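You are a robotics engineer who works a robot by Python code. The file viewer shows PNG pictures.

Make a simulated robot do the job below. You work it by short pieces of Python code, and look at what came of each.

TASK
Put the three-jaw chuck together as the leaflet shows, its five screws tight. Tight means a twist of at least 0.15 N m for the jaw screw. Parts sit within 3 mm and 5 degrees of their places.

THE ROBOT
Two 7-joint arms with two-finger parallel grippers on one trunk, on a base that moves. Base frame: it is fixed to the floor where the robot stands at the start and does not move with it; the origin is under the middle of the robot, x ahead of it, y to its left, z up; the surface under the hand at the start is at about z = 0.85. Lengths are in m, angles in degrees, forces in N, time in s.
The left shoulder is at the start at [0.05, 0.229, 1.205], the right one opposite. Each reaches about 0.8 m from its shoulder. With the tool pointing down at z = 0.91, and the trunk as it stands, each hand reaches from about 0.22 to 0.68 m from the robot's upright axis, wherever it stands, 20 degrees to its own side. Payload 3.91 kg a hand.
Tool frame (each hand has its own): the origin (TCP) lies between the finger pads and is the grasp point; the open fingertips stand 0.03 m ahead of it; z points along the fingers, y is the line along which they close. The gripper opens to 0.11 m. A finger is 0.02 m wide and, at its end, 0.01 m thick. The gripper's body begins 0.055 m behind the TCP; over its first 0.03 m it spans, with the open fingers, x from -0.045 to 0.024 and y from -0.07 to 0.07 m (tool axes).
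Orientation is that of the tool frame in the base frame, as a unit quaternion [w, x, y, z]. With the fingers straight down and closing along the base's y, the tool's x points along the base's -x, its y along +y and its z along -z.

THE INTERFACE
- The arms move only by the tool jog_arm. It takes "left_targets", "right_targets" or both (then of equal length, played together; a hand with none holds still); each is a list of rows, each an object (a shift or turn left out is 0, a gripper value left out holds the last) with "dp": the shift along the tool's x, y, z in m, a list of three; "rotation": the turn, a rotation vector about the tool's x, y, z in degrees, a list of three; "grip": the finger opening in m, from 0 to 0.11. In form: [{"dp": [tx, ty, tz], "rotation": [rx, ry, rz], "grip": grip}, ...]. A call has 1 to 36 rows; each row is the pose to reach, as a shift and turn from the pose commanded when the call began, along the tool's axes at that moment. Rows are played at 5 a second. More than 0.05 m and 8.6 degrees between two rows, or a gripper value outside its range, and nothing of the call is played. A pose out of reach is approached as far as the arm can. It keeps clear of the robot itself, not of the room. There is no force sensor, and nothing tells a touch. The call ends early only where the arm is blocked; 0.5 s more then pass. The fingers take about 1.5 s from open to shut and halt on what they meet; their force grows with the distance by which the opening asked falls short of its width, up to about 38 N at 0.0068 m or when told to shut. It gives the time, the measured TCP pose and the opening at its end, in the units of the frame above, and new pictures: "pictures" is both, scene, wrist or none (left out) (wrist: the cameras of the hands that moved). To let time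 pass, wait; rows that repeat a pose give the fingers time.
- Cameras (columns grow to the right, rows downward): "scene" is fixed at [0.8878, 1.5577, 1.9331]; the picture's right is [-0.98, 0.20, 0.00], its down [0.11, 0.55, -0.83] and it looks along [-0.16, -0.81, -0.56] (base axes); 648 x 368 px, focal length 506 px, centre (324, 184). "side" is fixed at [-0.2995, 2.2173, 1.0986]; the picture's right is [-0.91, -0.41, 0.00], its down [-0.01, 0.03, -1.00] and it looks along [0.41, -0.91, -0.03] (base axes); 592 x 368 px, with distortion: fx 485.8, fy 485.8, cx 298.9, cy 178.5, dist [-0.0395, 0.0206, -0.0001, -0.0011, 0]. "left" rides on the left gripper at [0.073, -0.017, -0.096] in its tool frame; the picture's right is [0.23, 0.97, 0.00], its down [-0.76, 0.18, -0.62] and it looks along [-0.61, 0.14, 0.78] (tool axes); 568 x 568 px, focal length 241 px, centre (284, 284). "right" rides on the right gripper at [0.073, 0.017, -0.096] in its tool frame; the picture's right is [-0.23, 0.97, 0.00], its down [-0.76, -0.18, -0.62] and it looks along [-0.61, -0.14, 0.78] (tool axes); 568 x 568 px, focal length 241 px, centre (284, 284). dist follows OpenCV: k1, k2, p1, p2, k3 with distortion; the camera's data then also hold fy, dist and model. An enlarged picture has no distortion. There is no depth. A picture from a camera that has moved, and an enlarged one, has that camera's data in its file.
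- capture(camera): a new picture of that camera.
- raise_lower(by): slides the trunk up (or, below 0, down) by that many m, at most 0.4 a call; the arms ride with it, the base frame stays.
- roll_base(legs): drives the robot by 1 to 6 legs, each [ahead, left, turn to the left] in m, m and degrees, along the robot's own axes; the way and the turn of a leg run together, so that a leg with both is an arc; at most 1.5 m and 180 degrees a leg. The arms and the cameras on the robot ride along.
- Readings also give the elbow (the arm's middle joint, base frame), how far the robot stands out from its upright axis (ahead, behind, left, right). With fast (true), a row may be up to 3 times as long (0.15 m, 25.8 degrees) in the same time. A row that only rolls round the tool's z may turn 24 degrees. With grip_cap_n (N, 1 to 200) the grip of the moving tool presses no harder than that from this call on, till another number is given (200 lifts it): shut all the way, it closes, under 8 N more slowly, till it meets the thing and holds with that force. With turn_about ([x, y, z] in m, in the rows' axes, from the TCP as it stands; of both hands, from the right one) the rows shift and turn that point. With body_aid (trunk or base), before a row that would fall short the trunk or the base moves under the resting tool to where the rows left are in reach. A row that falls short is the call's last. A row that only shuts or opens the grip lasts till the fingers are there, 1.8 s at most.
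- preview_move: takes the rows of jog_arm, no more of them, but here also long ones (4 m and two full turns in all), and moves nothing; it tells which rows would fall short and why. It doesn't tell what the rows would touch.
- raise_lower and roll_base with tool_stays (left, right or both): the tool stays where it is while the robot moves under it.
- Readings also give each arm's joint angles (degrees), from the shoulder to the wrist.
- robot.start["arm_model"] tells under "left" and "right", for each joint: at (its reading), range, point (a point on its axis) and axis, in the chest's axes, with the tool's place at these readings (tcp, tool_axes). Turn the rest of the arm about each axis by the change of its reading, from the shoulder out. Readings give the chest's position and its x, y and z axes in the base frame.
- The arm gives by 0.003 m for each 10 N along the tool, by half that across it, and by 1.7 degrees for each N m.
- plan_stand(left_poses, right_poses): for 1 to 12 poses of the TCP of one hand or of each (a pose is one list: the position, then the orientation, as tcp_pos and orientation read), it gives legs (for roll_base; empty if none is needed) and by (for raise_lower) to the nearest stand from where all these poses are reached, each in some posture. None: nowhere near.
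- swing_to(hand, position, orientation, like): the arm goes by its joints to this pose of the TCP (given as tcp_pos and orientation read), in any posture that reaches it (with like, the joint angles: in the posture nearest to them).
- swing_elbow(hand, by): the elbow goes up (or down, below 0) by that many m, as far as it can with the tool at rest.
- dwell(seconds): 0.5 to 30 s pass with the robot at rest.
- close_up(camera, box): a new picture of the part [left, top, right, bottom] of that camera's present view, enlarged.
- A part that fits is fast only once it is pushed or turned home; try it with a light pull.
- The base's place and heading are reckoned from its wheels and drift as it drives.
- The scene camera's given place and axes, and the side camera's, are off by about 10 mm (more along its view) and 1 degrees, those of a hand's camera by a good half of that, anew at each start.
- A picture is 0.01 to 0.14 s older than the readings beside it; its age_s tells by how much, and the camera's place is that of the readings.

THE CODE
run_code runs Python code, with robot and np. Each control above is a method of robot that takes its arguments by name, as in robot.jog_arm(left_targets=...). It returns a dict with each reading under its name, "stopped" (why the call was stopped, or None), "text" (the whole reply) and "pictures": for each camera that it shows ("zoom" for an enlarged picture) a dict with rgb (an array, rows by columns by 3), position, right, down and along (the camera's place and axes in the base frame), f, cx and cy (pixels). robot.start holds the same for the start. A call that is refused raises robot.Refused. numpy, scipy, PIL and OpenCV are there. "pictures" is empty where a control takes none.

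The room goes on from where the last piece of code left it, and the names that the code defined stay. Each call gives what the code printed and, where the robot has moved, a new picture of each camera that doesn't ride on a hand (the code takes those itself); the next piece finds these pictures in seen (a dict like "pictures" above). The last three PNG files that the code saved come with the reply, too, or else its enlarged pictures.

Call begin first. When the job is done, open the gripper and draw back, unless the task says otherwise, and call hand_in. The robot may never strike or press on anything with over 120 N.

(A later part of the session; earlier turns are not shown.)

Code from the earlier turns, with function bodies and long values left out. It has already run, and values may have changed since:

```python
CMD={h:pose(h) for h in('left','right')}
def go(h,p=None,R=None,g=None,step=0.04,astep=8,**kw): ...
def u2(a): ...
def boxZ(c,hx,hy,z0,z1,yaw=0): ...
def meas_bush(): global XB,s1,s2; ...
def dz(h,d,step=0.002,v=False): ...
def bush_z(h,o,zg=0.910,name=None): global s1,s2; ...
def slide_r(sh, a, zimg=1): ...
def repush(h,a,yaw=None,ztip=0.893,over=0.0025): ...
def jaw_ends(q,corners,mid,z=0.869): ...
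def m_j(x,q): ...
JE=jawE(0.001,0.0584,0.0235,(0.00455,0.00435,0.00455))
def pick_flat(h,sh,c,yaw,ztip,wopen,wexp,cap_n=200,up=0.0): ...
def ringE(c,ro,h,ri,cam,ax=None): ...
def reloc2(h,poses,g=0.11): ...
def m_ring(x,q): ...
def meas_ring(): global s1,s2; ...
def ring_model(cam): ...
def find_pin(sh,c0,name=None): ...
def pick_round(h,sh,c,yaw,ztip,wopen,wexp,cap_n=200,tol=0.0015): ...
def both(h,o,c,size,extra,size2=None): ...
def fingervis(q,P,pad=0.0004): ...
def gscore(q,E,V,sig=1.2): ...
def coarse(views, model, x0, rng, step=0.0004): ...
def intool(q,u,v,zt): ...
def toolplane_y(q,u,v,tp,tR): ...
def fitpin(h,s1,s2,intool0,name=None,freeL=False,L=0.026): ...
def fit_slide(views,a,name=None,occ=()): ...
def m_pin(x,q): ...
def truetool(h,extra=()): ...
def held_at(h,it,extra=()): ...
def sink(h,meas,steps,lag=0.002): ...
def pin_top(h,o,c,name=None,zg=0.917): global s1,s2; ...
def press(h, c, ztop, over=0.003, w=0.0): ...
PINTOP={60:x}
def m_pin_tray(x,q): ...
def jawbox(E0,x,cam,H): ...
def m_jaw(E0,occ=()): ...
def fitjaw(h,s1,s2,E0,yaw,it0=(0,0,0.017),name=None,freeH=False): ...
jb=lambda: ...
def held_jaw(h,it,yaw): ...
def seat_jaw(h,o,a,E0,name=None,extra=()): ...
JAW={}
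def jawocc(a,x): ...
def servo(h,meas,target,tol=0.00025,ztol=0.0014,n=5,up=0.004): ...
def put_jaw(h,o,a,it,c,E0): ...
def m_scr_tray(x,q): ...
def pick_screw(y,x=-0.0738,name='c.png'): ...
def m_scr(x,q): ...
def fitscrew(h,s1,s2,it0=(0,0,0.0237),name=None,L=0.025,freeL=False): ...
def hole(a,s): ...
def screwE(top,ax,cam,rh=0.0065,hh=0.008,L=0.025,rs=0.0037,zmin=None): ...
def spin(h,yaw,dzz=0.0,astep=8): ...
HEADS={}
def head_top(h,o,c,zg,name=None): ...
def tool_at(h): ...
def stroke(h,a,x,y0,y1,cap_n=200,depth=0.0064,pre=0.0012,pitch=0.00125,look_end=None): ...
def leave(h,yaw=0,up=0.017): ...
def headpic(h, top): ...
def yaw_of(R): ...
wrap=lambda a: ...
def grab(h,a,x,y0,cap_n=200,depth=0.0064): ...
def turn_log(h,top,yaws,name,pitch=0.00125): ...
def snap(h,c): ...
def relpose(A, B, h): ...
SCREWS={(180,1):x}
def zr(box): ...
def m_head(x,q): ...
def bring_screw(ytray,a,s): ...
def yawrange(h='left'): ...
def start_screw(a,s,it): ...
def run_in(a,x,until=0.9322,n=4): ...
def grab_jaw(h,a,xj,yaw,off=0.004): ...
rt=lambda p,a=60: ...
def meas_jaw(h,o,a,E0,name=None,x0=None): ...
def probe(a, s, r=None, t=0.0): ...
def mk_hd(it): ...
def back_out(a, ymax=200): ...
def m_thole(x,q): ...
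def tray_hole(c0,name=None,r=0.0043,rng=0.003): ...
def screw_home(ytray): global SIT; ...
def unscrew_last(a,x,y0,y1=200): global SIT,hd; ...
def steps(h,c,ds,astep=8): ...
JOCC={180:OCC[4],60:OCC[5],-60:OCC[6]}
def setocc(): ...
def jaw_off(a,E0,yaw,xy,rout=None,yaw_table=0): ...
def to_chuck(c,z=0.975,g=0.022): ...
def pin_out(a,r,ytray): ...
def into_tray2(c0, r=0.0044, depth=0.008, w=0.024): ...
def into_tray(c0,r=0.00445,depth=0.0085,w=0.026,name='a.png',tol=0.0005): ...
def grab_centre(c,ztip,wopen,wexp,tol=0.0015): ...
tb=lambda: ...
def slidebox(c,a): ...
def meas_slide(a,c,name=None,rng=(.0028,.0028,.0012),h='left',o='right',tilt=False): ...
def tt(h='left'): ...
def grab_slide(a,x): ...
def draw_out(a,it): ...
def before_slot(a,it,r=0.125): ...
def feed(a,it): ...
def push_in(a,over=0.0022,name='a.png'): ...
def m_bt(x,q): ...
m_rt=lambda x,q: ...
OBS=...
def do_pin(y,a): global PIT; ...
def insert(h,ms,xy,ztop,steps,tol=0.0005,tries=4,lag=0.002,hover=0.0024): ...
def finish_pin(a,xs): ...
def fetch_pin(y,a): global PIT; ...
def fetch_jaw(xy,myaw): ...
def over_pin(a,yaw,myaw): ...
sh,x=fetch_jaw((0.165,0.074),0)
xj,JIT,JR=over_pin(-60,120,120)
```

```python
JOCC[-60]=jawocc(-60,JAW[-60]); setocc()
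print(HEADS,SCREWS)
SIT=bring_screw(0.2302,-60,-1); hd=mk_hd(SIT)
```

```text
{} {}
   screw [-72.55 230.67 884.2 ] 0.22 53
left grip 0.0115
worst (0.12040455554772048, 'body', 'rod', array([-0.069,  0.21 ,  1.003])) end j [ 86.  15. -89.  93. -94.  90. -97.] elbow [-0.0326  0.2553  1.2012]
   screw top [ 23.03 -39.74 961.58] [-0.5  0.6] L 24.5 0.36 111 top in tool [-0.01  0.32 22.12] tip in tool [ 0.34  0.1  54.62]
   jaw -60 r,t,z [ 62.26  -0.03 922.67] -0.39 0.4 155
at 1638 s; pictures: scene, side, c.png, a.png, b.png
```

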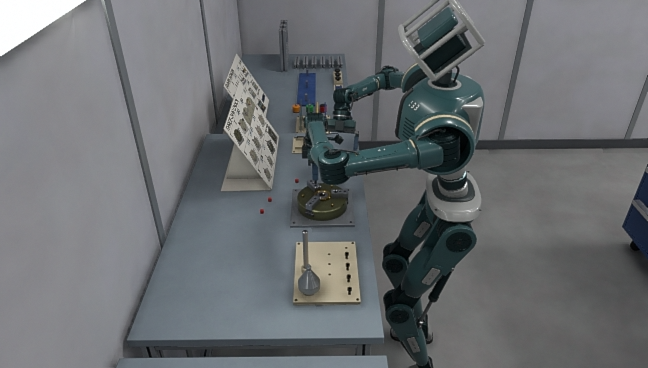

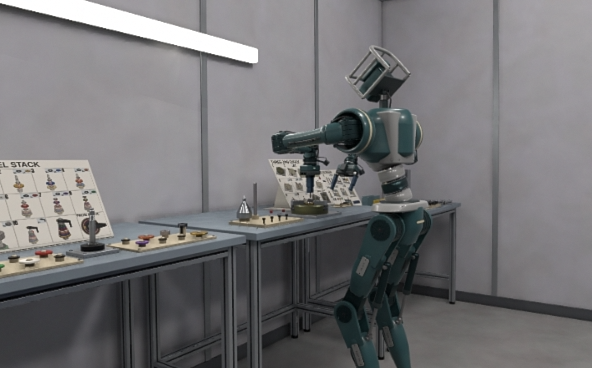

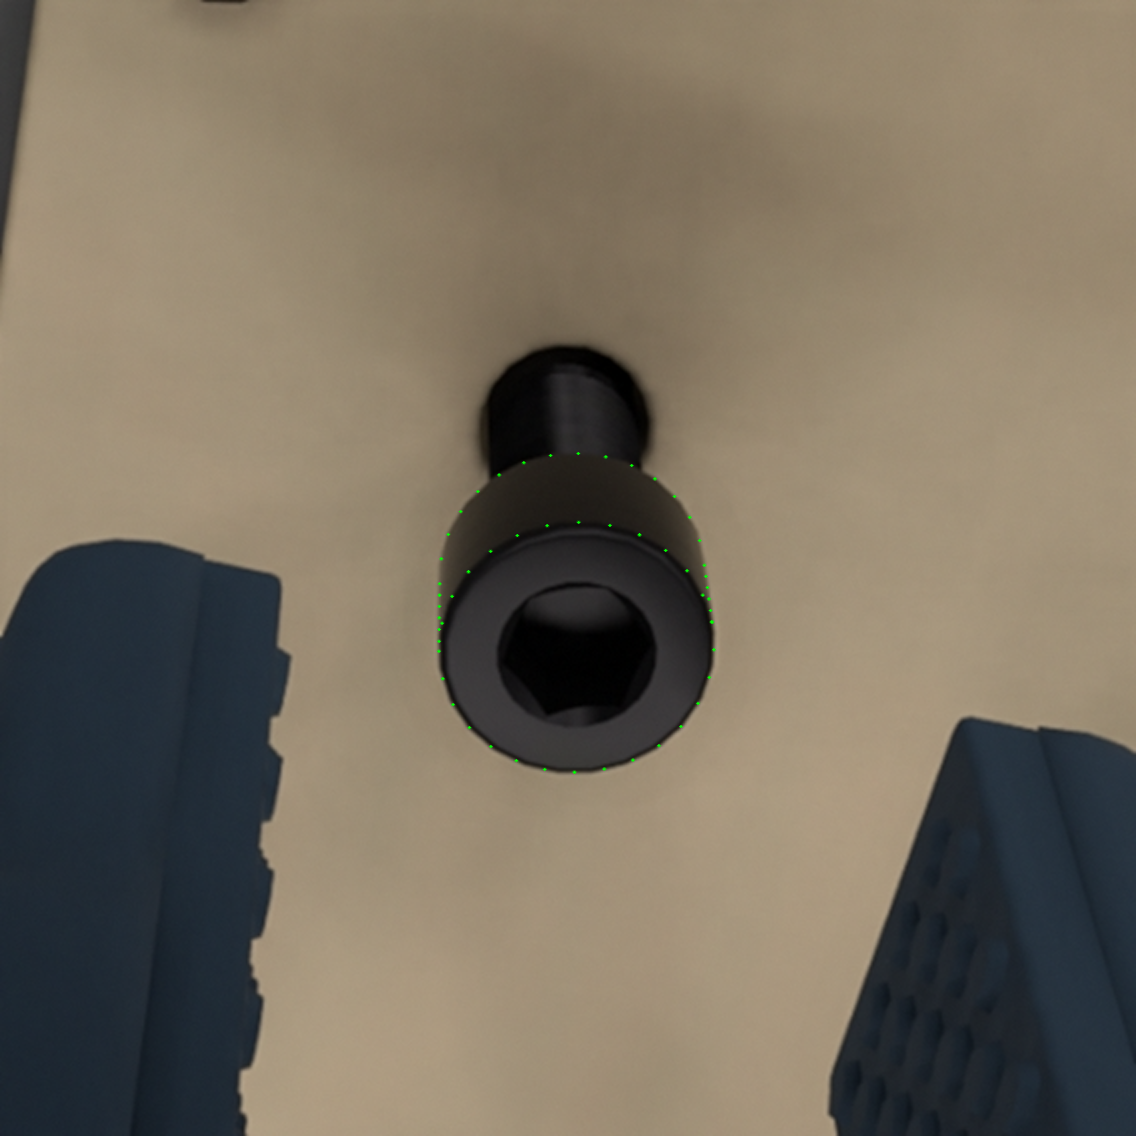

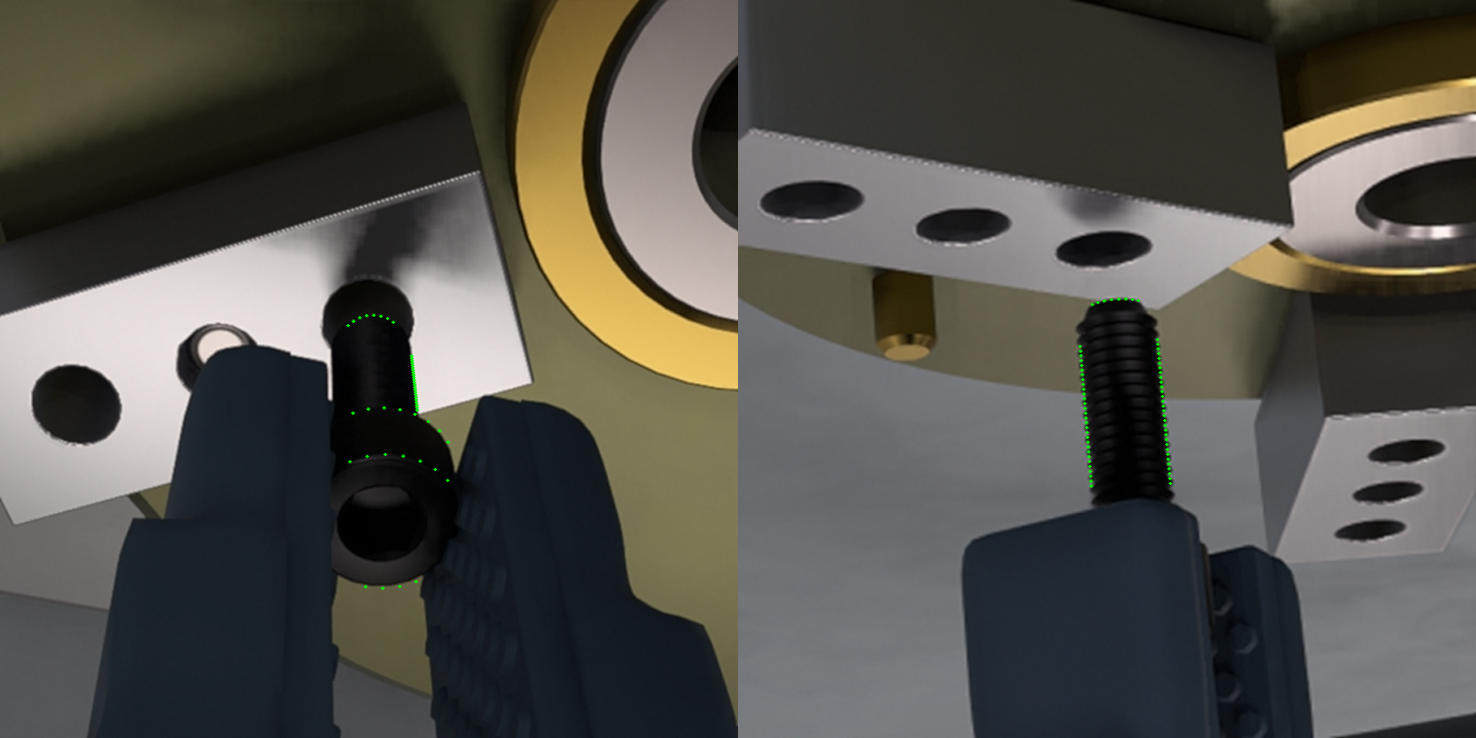

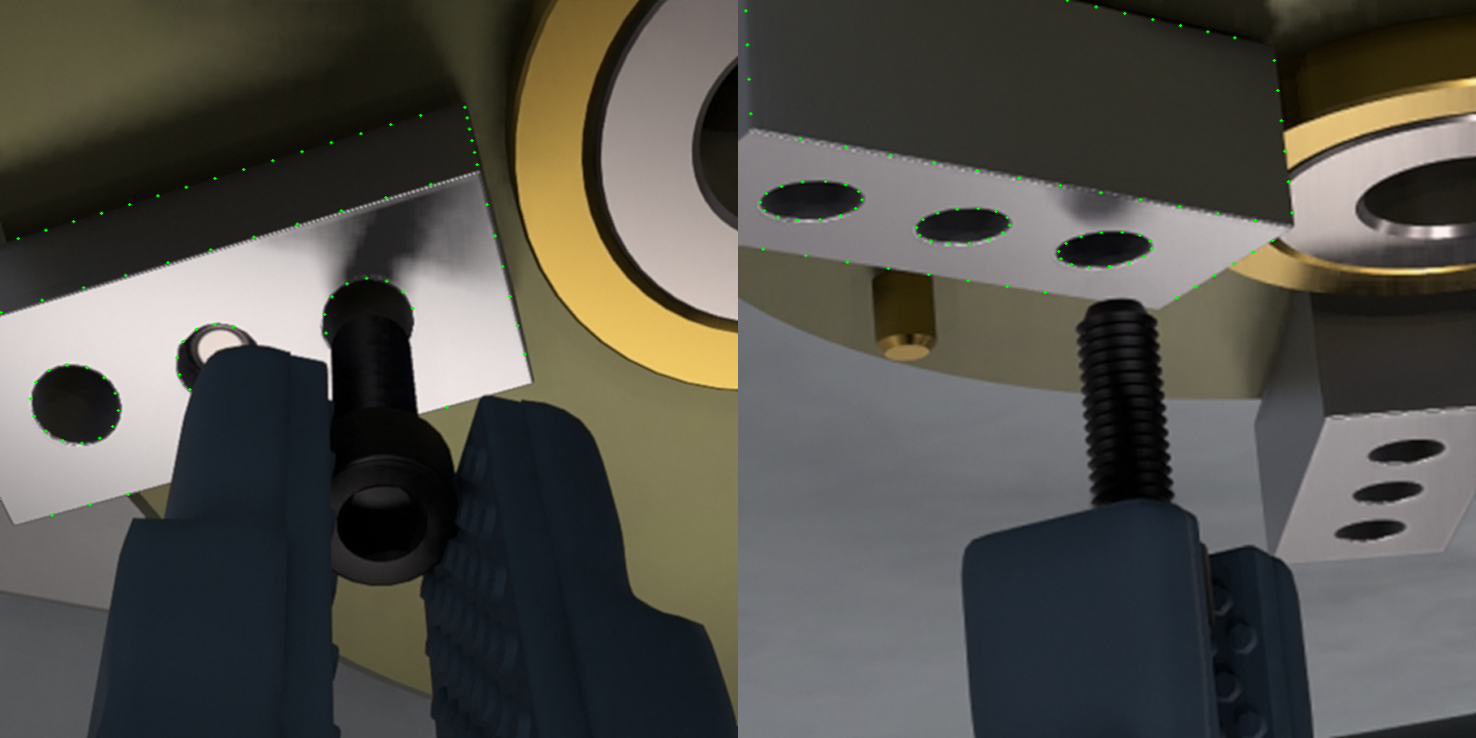

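```python
p=probe(-60,-1)
print(yawrange())
def bite(a,y1=-55):
    spin('left',y1,-0.0002); p=hd(); print('   turned',rt(p,a))
    z=p[2]; off=CMD['left'][0][2]+0.0325-SIT[2]
    dz('left',z+0.003-off,0.002); p=hd(); held=p[2]<z+0.0012; print('   pull',rt(p,a),'held' if held else 'free')
    dz('left',-0.003,0.002); return held
print(bite(-60))
```

```text
off mm [-0.51  0.36  2.97]
   off mm [0.16 0.29 0.83]
   at [ 23.4  -39.69 954.48] lag 0.14
   at [ 22.55 -39.7  949.03] lag -0.31
   at [ 23.48 -39.34 943.89] lag -0.45
   at [ 23.14 -40.37 939.89] lag -0.45
   off mm [-0.06 -0.19  0.91]
   down [ 46.58  -0.12 938.85] lag 0.16
   down [ 46.57  -0.07 937.72] lag 0.23
   down [ 46.62  -0.02 936.66] lag 0.37
   down [ 46.65  -0.02 935.32] lag 0.23
   down [ 46.63   0.01 935.35] lag 1.46
   down [ 46.65   0.01 935.29] lag 2.6
(258.0, -60.0)
   turned [ 46.7    0.12 934.99]
   pull [ 46.75   0.14 935.03] held
True
at 1649 s; pictures: scene, side, 4684_zoom.png, 4688_zoom.png, 4691_zoom.png
```

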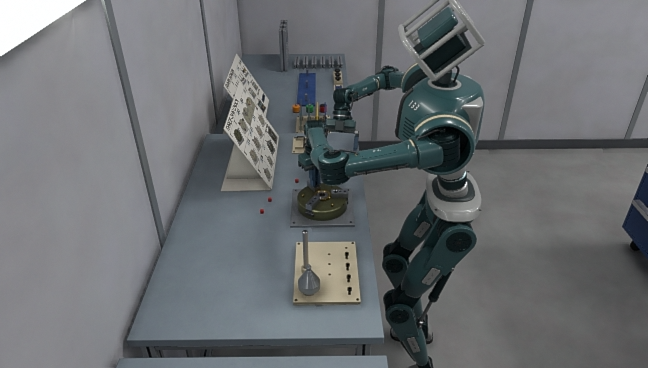

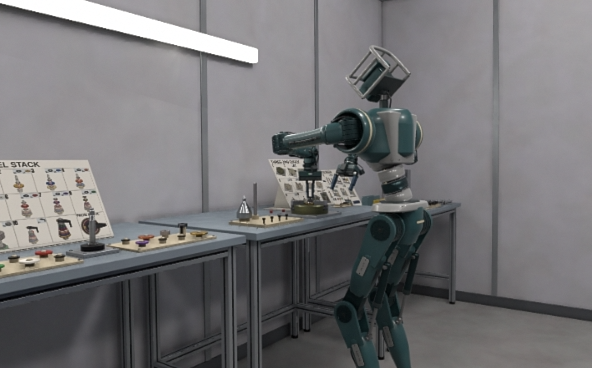

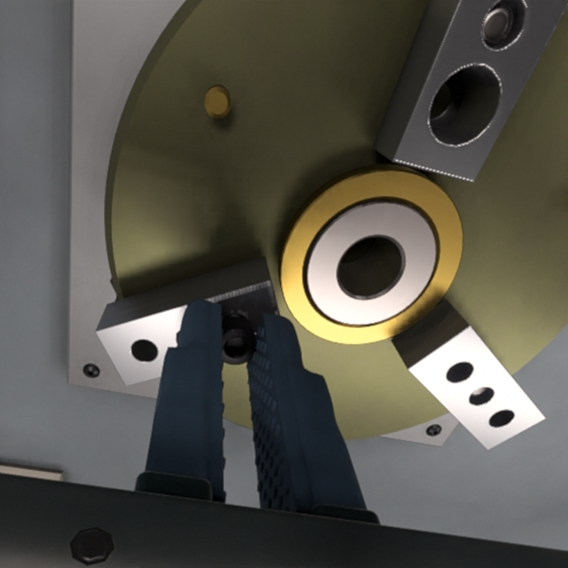

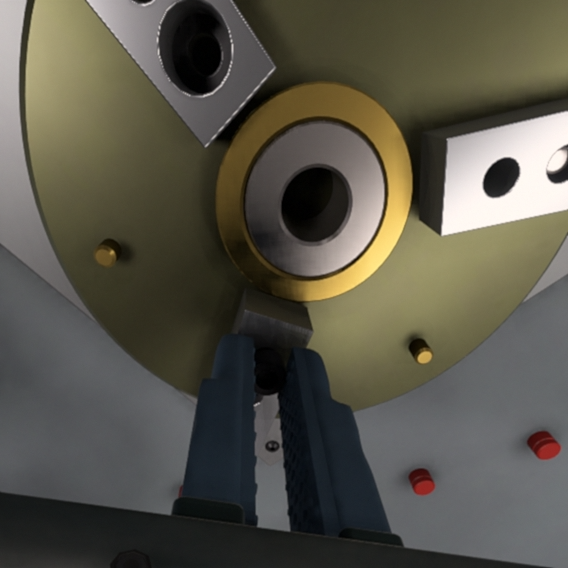

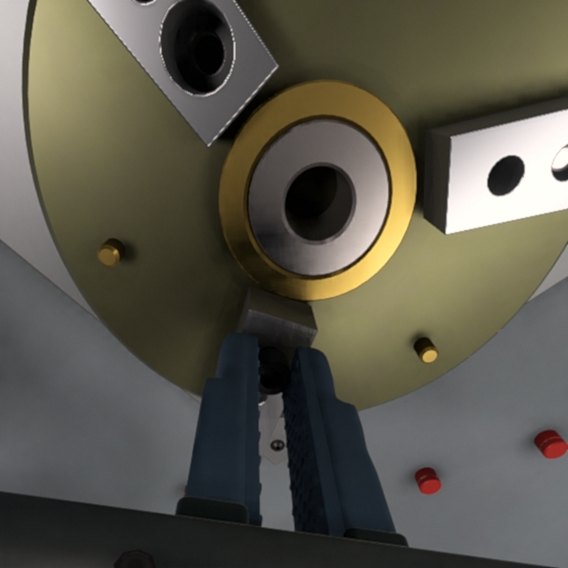

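```python
p=hd(); leave('left')
x,ss=head_top('left','right',p,p[2],'a.png')
x=run_in(-60,x,until=0.9324,n=4)
SCREWS[(-60,-1)]=x; print(rt(x[:3],-60))
```

```text
left grip 0.0215
   head top [ 23.48 -40.41 935.21] [ 0.3 -0.2] 0.47 112
   off mm [-0.83  0.54 -0.98]
   off mm [ 0.21 -0.5   0.38]
left grip 0.0119
left grip 0.022
   head top [ 23.63 -40.27 934.11] [-0.2  0.1] 0.53 111
   stroke 257.0 -60.0 went in 1.11
   off mm [ 0.07 -0.27  0.36]
left grip 0.0119
left grip 0.0219
   head top [ 23.54 -40.5  933.04] [0.2 0. ] 0.5 108
   stroke 256.0 -61.0 went in 1.06
   off mm [ 0.17 -0.37 -0.22]
left grip 0.0116
left grip 0.0227
   head top [ 23.68 -40.24 931.83] [-0.8  0.6] 0.7 109
   stroke 257.0 -61.0 went in 1.21
[ 46.68   0.39 931.83]
at 1709 s; pictures: scene, side, a.png, b.png
```

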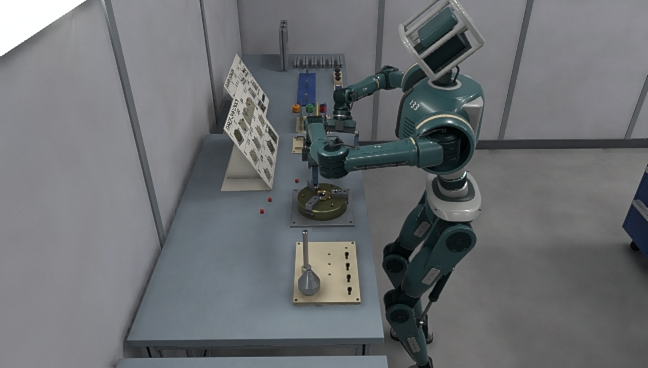

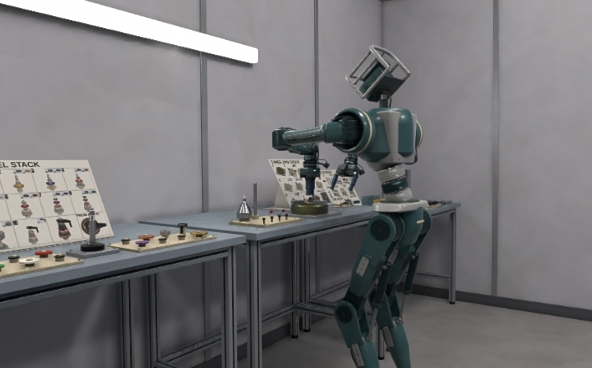

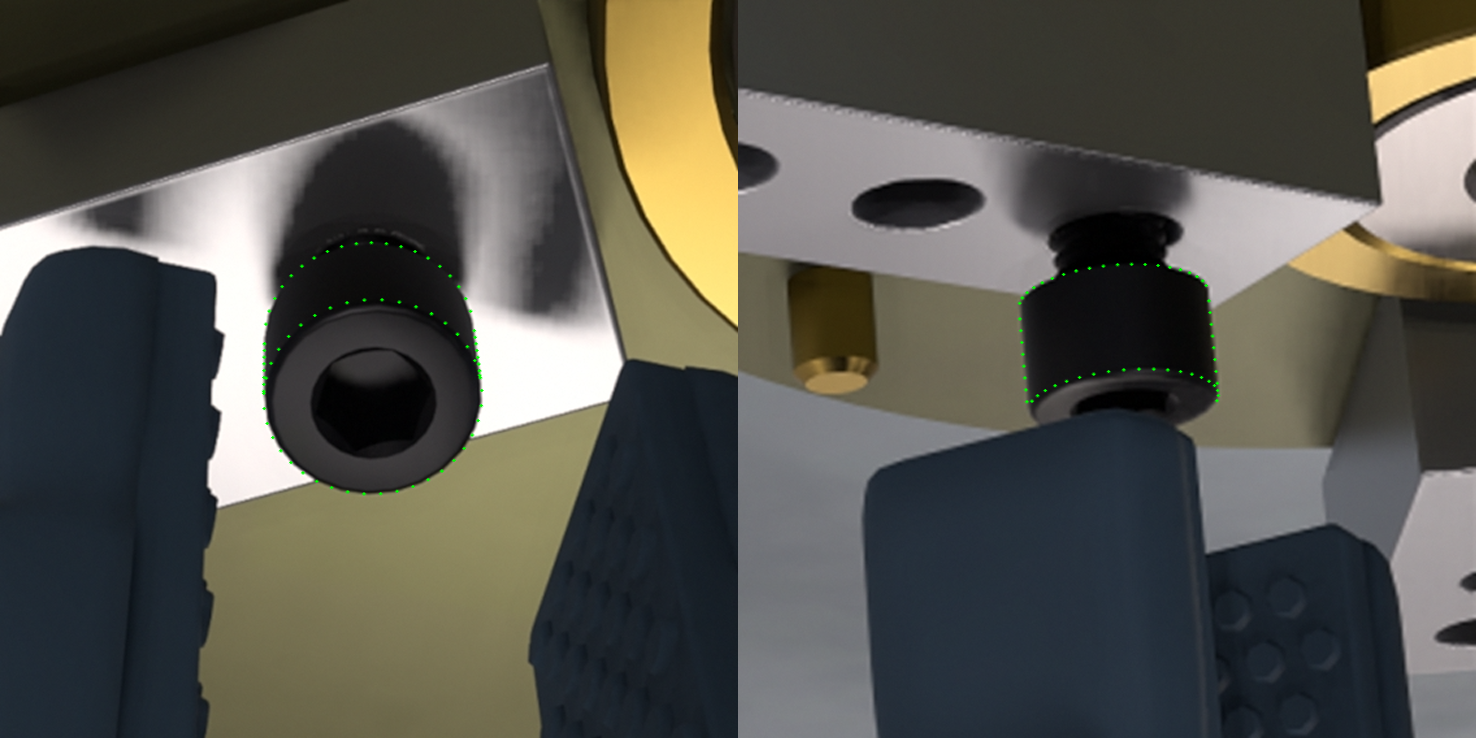

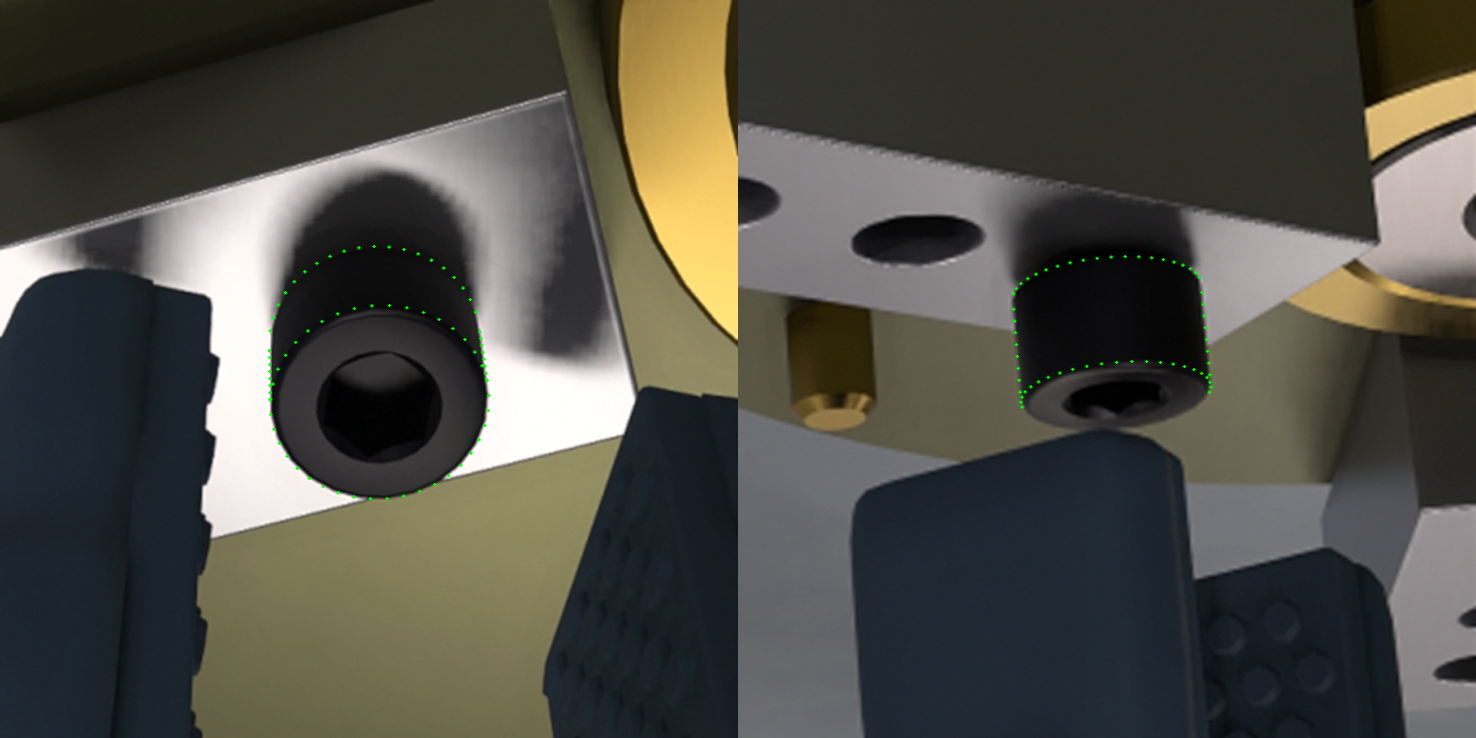

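```python
def note_screw(a,s,x):
    SCREWS[(a,s)]=x; HEADS[(a,s)]=boxZ(x[:2],.0062,.0062,.9226,x[2])
note_screw(-60,-1,x)
SIT=bring_screw(0.2803,-60,1); hd=mk_hd(SIT)
```

```text
screw [-72.55 281.05 884.2 ] 0.26 53
left grip 0.0118
worst (0.09837028949771964, 'body', 'rod', array([-0.07 ,  0.253,  1.002])) end j [ 86.   9. -89.  85. -94.  90. -99.] elbow [-0.029   0.225   1.2029]
   screw top [ 39.84 -68.55 960.79] [-1.3  0.6] L 24.5 0.35 123 top in tool [-0.06  0.47 23.18] tip in tool [ 0.34 -0.37 55.66]
   jaw -60 r,t,z [ 62.1   -0.38 922.67] -1.11 0.36 151
at 1725 s; pictures: scene, side, c.png, a.png, b.png
```

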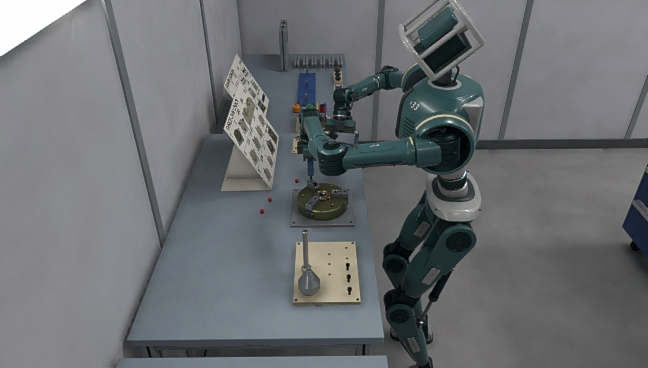

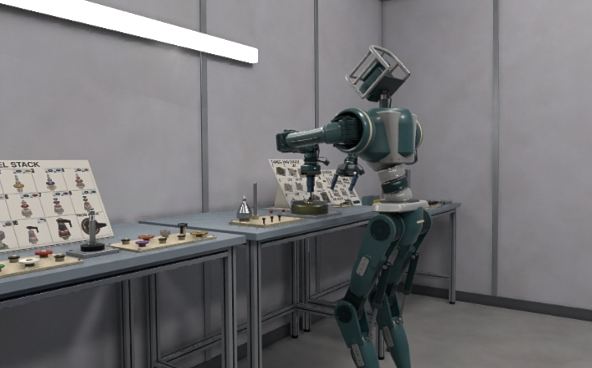

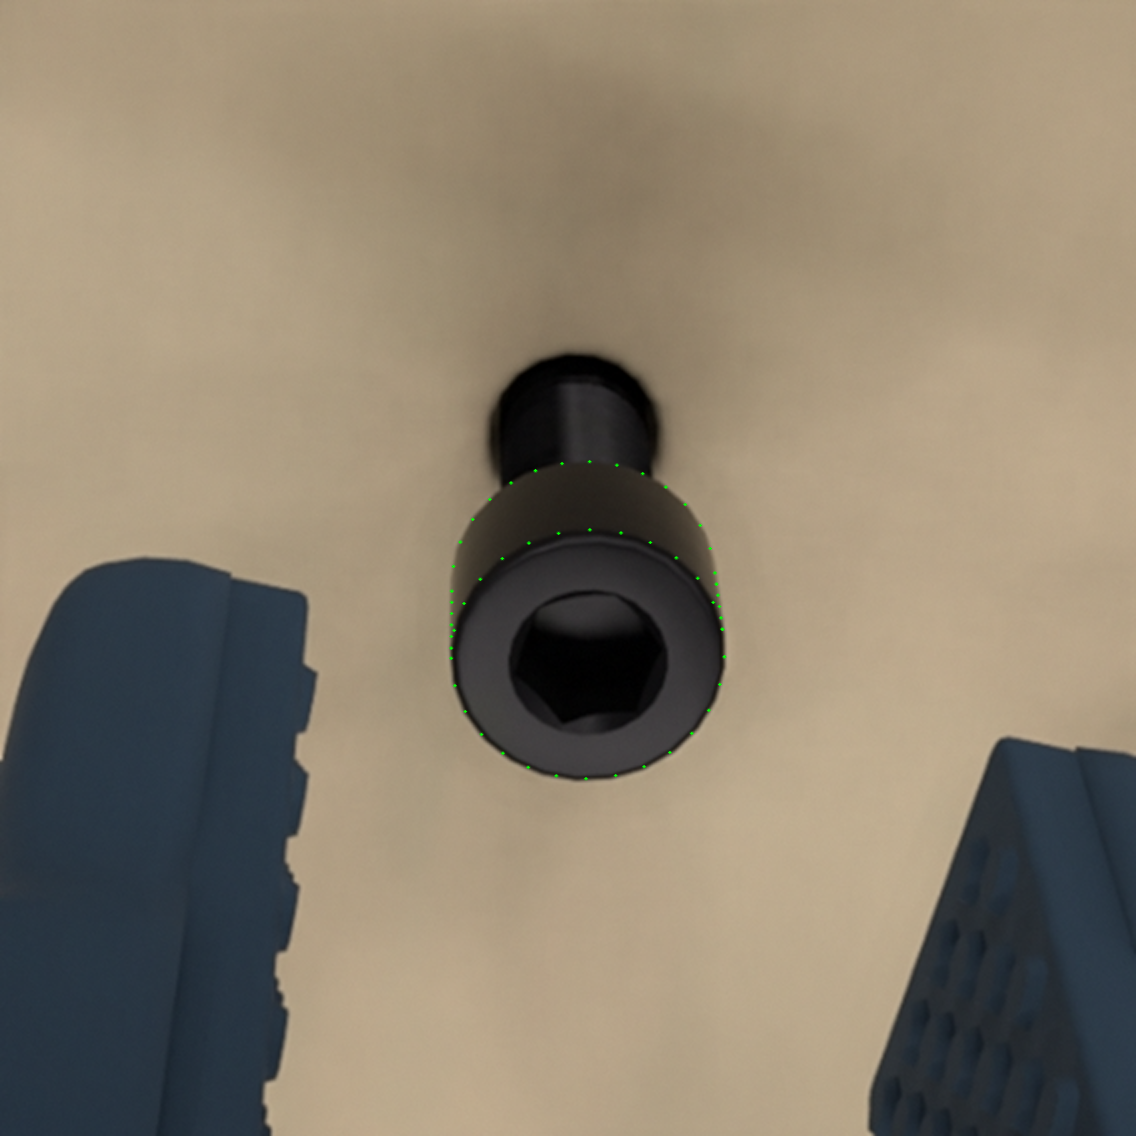

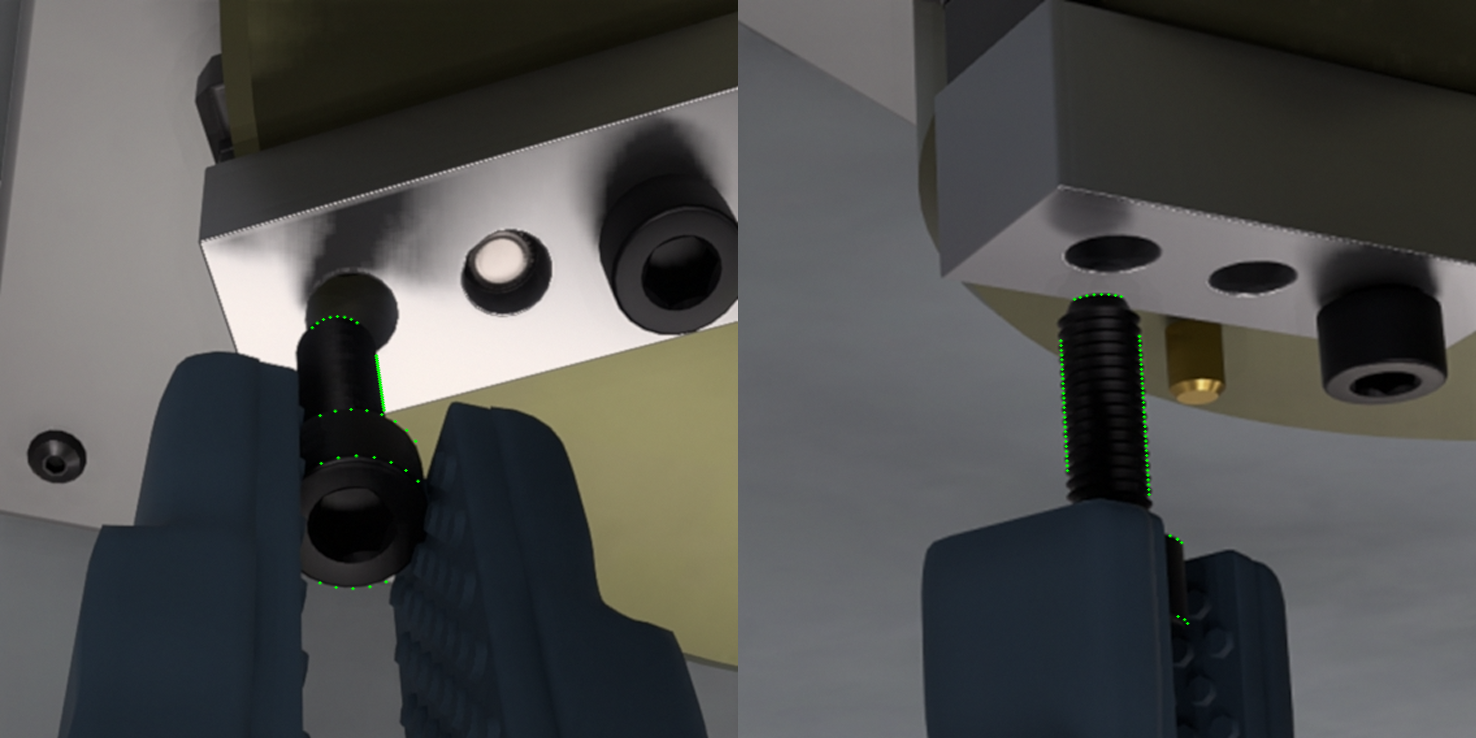

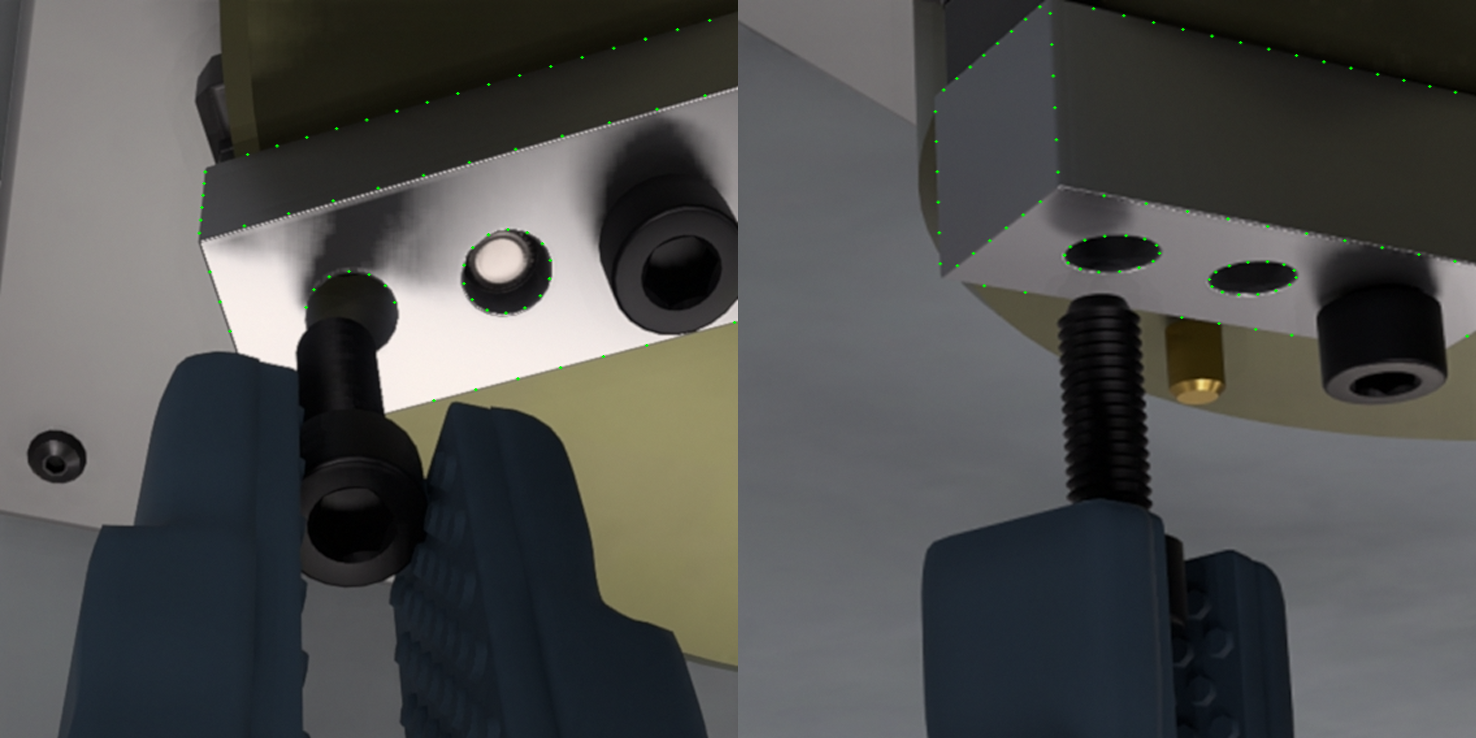

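```python
p=probe(-60,1,r=0.0786,t=0.0)
print(bite(-60,-50))
```

```text
off mm [-0.08  0.87  3.32]
   off mm [-0.95  0.77  0.25]
   off mm [-0.91 -0.29  0.51]
   off mm [-0.89  0.99 -0.11]
   off mm [-0.02 -0.19 -1.3 ]
   at [ 38.61 -66.82 952.86] lag 0.63
   at [ 38.48 -67.63 947.45] lag 0.22
   at [ 39.45 -68.4  942.18] lag -0.04
   at [ 38.59 -67.94 938.33] lag 0.11
   off mm [-0.71  0.14 -0.66]
   off mm [-0.11 -0.73  0.55]
   off mm [-0.2   0.27  0.64]
   down [ 78.25   0.04 938.4 ] lag -0.02
   down [ 78.38  -0.09 936.66] lag -0.57
   down [ 78.4   -0.11 935.44] lag -0.58
   down [ 78.67  -0.17 935.22] lag 0.39
   down [ 78.7   -0.19 935.1 ] lag 1.48
   down [ 78.71  -0.19 935.11] lag 2.68
   turned [ 78.71  -0.41 934.52]
   pull [ 78.58  -0.31 934.53] held
True
at 1742 s; pictures: scene, side, 4875_zoom.png, 4879_zoom.png, 4882_zoom.png
```

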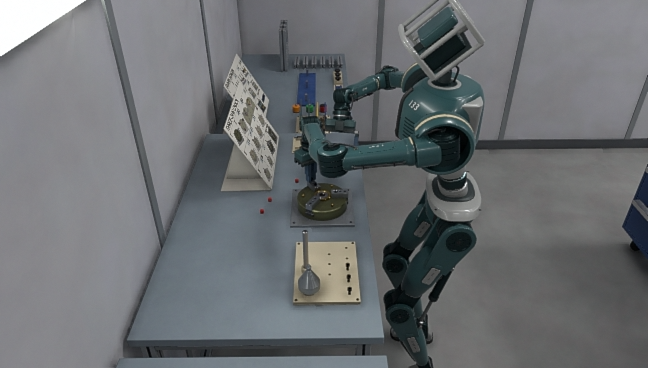

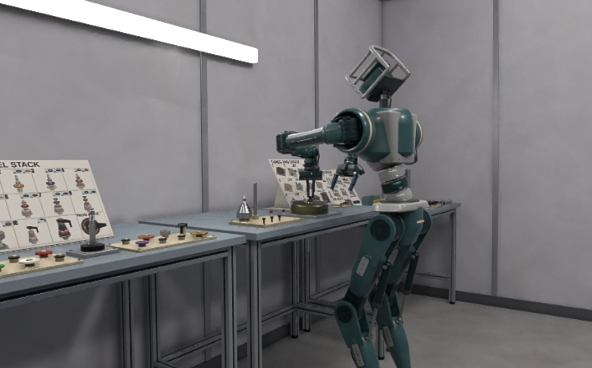

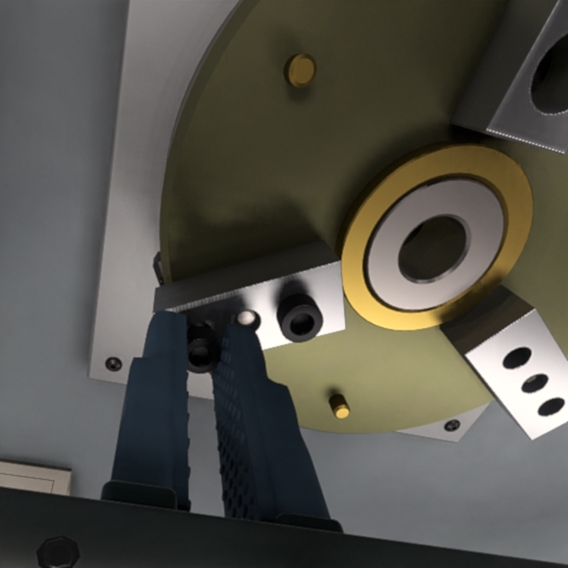

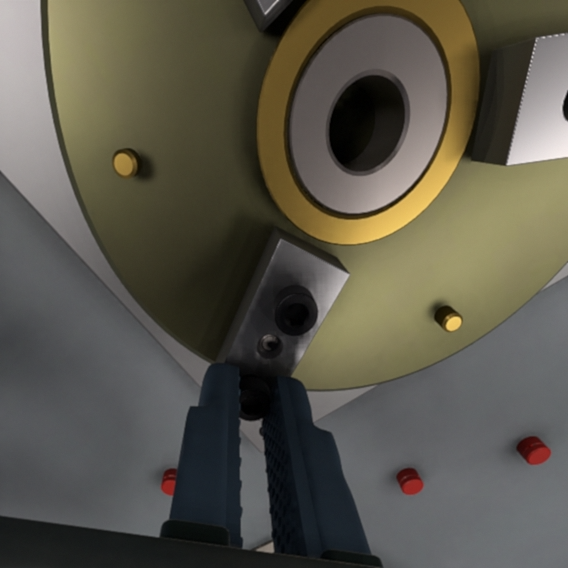

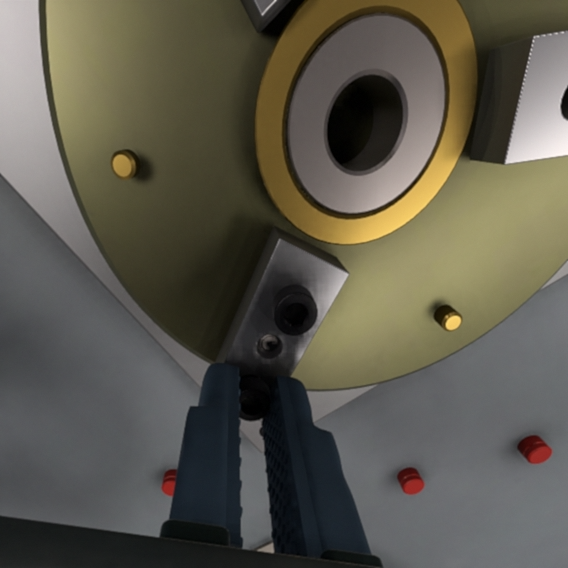

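```python
p=hd(); leave('left')
x,ss=head_top('left','right',p,p[2],'a.png')
x=run_in(-60,x,until=0.9324,n=4)
note_screw(-60,1,x); print(rt(x[:3],-60))
xj=meas_jaw('left','right',-60,JE,'a.png')
```

```text
left grip 0.0218
   head top [ 39.36 -67.79 935.22] [0.  0.1] 0.44 108
   off mm [ 0.01 -0.31 -0.48]
left grip 0.0119
left grip 0.0217
   head top [ 39.12 -67.94 934.17] [0.  0.3] 0.58 109
   stroke 260.0 -58.0 went in 1.05
   off mm [1.14 0.04 0.07]
   off mm [1.2  0.   0.19]
   off mm [-0.57  0.25  0.81]
   off mm [0.38 0.2  0.59]
left grip 0.0122
left grip 0.0221
   head top [ 39.11 -67.97 933.07] [0.  0.3] 0.49 110
   stroke 259.0 -58.0 went in 1.11
   off mm [-0.28 -0.21  0.73]
   off mm [ 0.46 -0.29  0.48]
left grip 0.0117
left grip 0.0216
   head top [ 39.53 -68.44 931.98] [-2.  3.] 0.7 104
   stroke 259.0 -58.0 went in 1.09
[ 79.03   0.02 931.98]
   jaw -60 r,t,z [ 62.76  -0.43 922.59] -1.07 0.28 148
at 1804 s; pictures: scene, side, b.png, a.png
```

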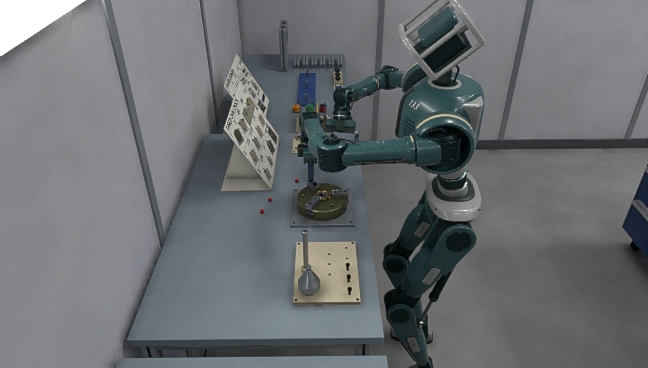

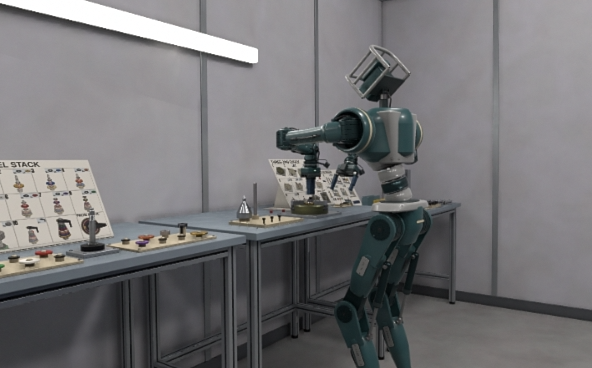

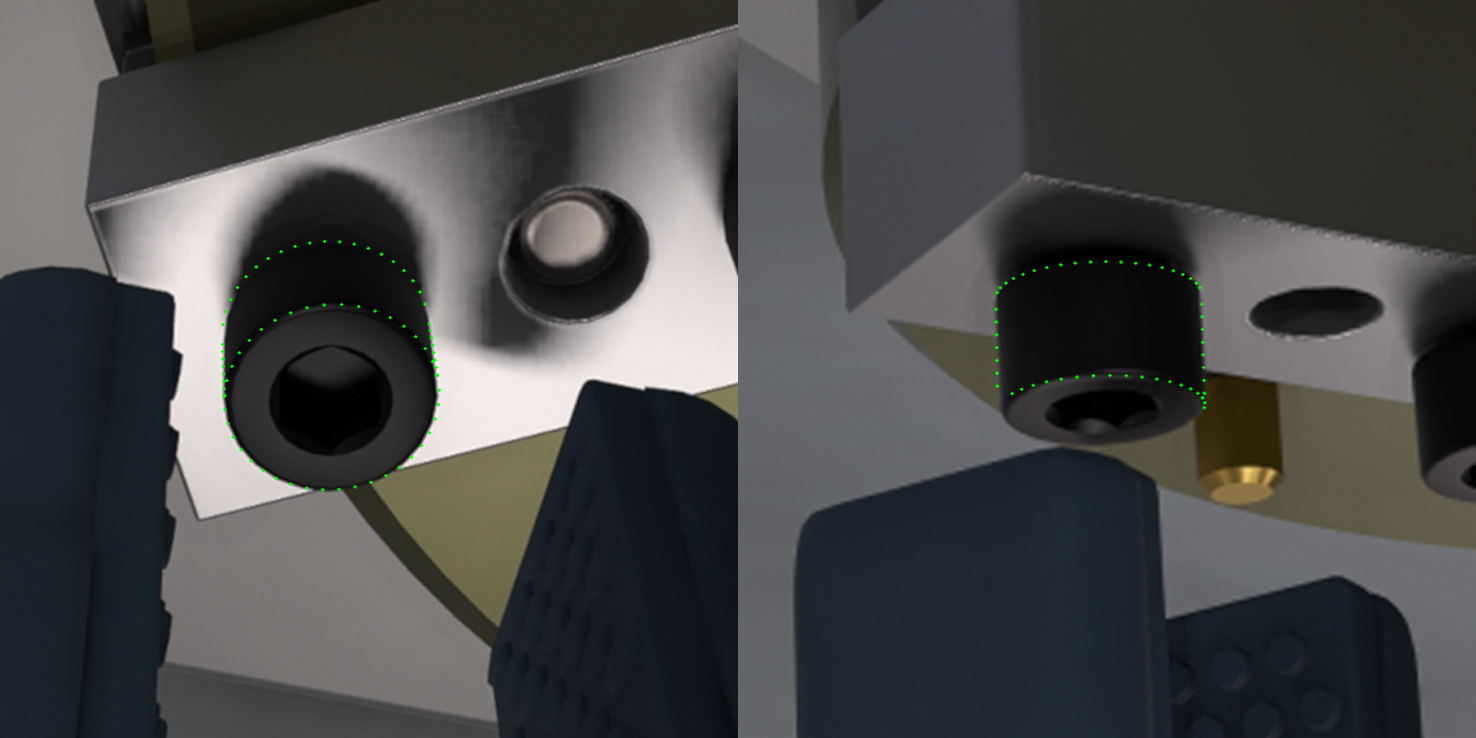

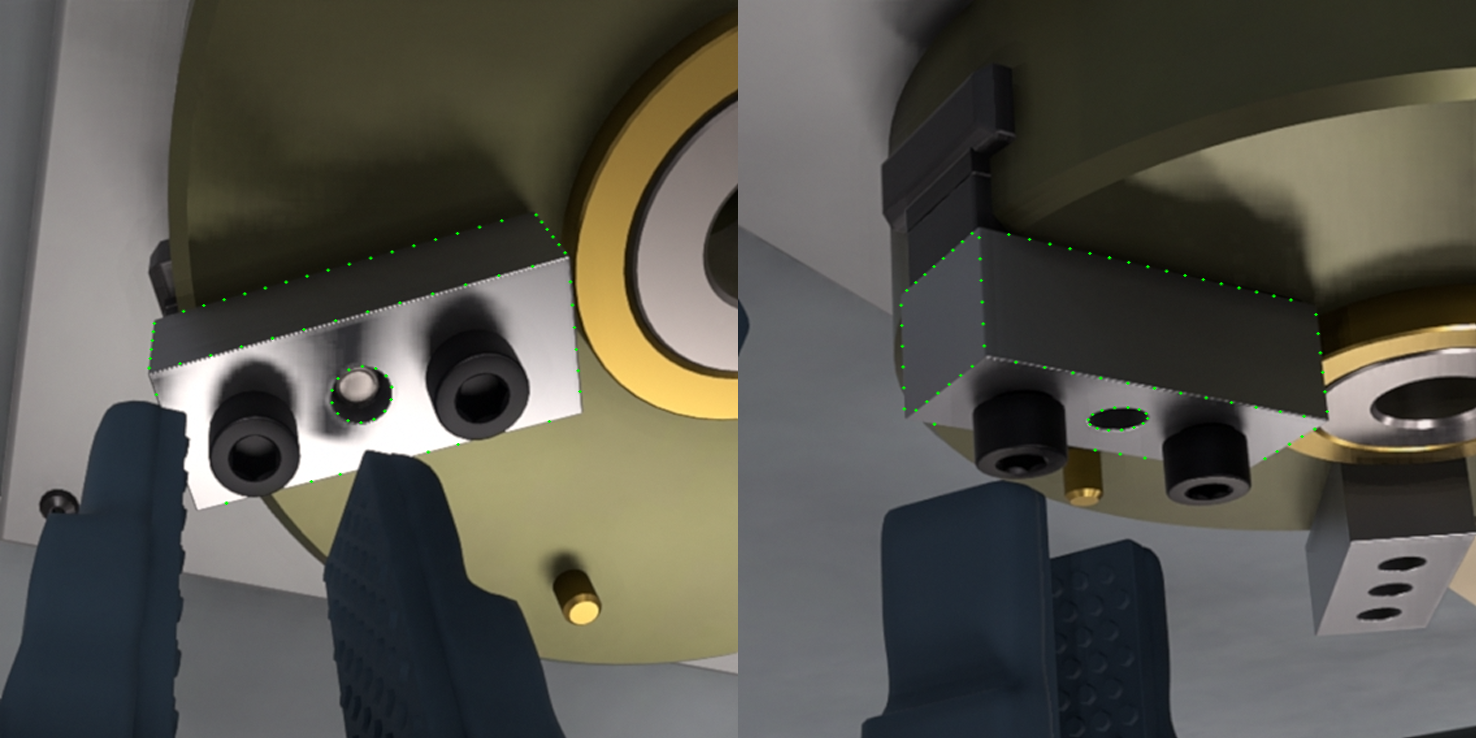

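```python
def stroke_log(a,s,name,dstep=26):
    x=SCREWS[(a,s)]; HEADS.pop((a,s),None)
    y0,y1=yawrange(); y0=np.floor(y0); y1=np.ceil(max(y1+8,y0-312))
    grab('left',a,x,y0)
    go('left',CMD['left'][0]-0.0004*u2(a)-[0,0,0.0006],None,verbose=False,chk=False)
    return turn_log('left',x,list(np.arange(y0,y1-1,-dstep))[:12],name)
x=SCREWS[(-60,1)].copy(); x[:2]=[0.0393,-0.0682]; HEADS.pop((-60,1))
x=run_in(-60,x,until=0.931,n=1); SCREWS[(-60,1)]=x
out=stroke_log(-60,1,'c.png')
steps('left',x[:3],[-1]*5)
```

```text
off mm [-0.33 -0.15 -0.16]
left grip 0.0114
left grip 0.0224
   head top [ 39.13 -68.02 930.89] [0.1 0. ] 0.5 118
   stroke 259.0 -58.0 went in 1.09
   off mm [ 0.07 -0.9   0.24]
   off mm [-0.81  0.28  1.26]
   off mm [0.33 0.41 0.23]
left grip 0.0123
   yaw   259 lag read -0.03 pic -0.11  hex -29.4 (0.07) tool [ 39.3 -67.6 955.1] grip 0.0123
   yaw   233 lag read -0.29 pic -0.02  hex  -6.4 (0.20) tool [ 39.5 -67.7 955.1] grip 0.0123
   yaw   207 lag read -0.36 pic -0.18  hex  14.9 (0.25) tool [ 39.8 -67.8 955.2] grip 0.0123
   yaw   181 lag read -0.20 pic  0.02  hex  24.5 (0.31) tool [ 39.8 -68.  955.1] grip 0.0123
   yaw   155 lag read -0.02 pic  0.08  hex  -6.5 (0.11) tool [ 39.5 -68.4 955. ] grip 0.0115
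   yaw   129 lag read -0.03 pic  0.06  hex   9.4 (0.07) tool [ 39.1 -67.9 954.7] grip 0.0115
   yaw   103 lag read  0.02 pic  0.05  hex  11.7 (0.11) tool [ 38.9 -67.8 954.7] grip 0.0115
   yaw    77 lag read -0.10 pic  0.06  hex  18.6 (0.13) tool [ 39.1 -67.7 954.6] grip 0.0117
   yaw    51 lag read  0.11 pic  0.15  hex -28.0 (0.09) tool [ 39.5 -67.6 954.3] grip 0.0121
   yaw    25 lag read  0.02 pic  0.10  hex   3.8 (0.23) tool [ 39.2 -68.1 954.1] grip 0.0115
   yaw    -1 lag read  0.19 pic  0.36  hex  15.8 (0.34) tool [ 38.9 -68.2 954.1] grip 0.0118
   yaw   -27 lag read -0.05 pic  0.05  hex  19.4 (0.15) tool [ 39.4 -68.  953.9] grip 0.0117
   step, lag by picture, by reading: [(-1, -0.19, -0.09), (-1, -0.21, -0.06), (-1, -0.21, -0.19), (-1, -0.02, 0.08), (-1, -0.05, -0.0)]
at 1846 s; pictures: scene, side, b.png, c.png
```

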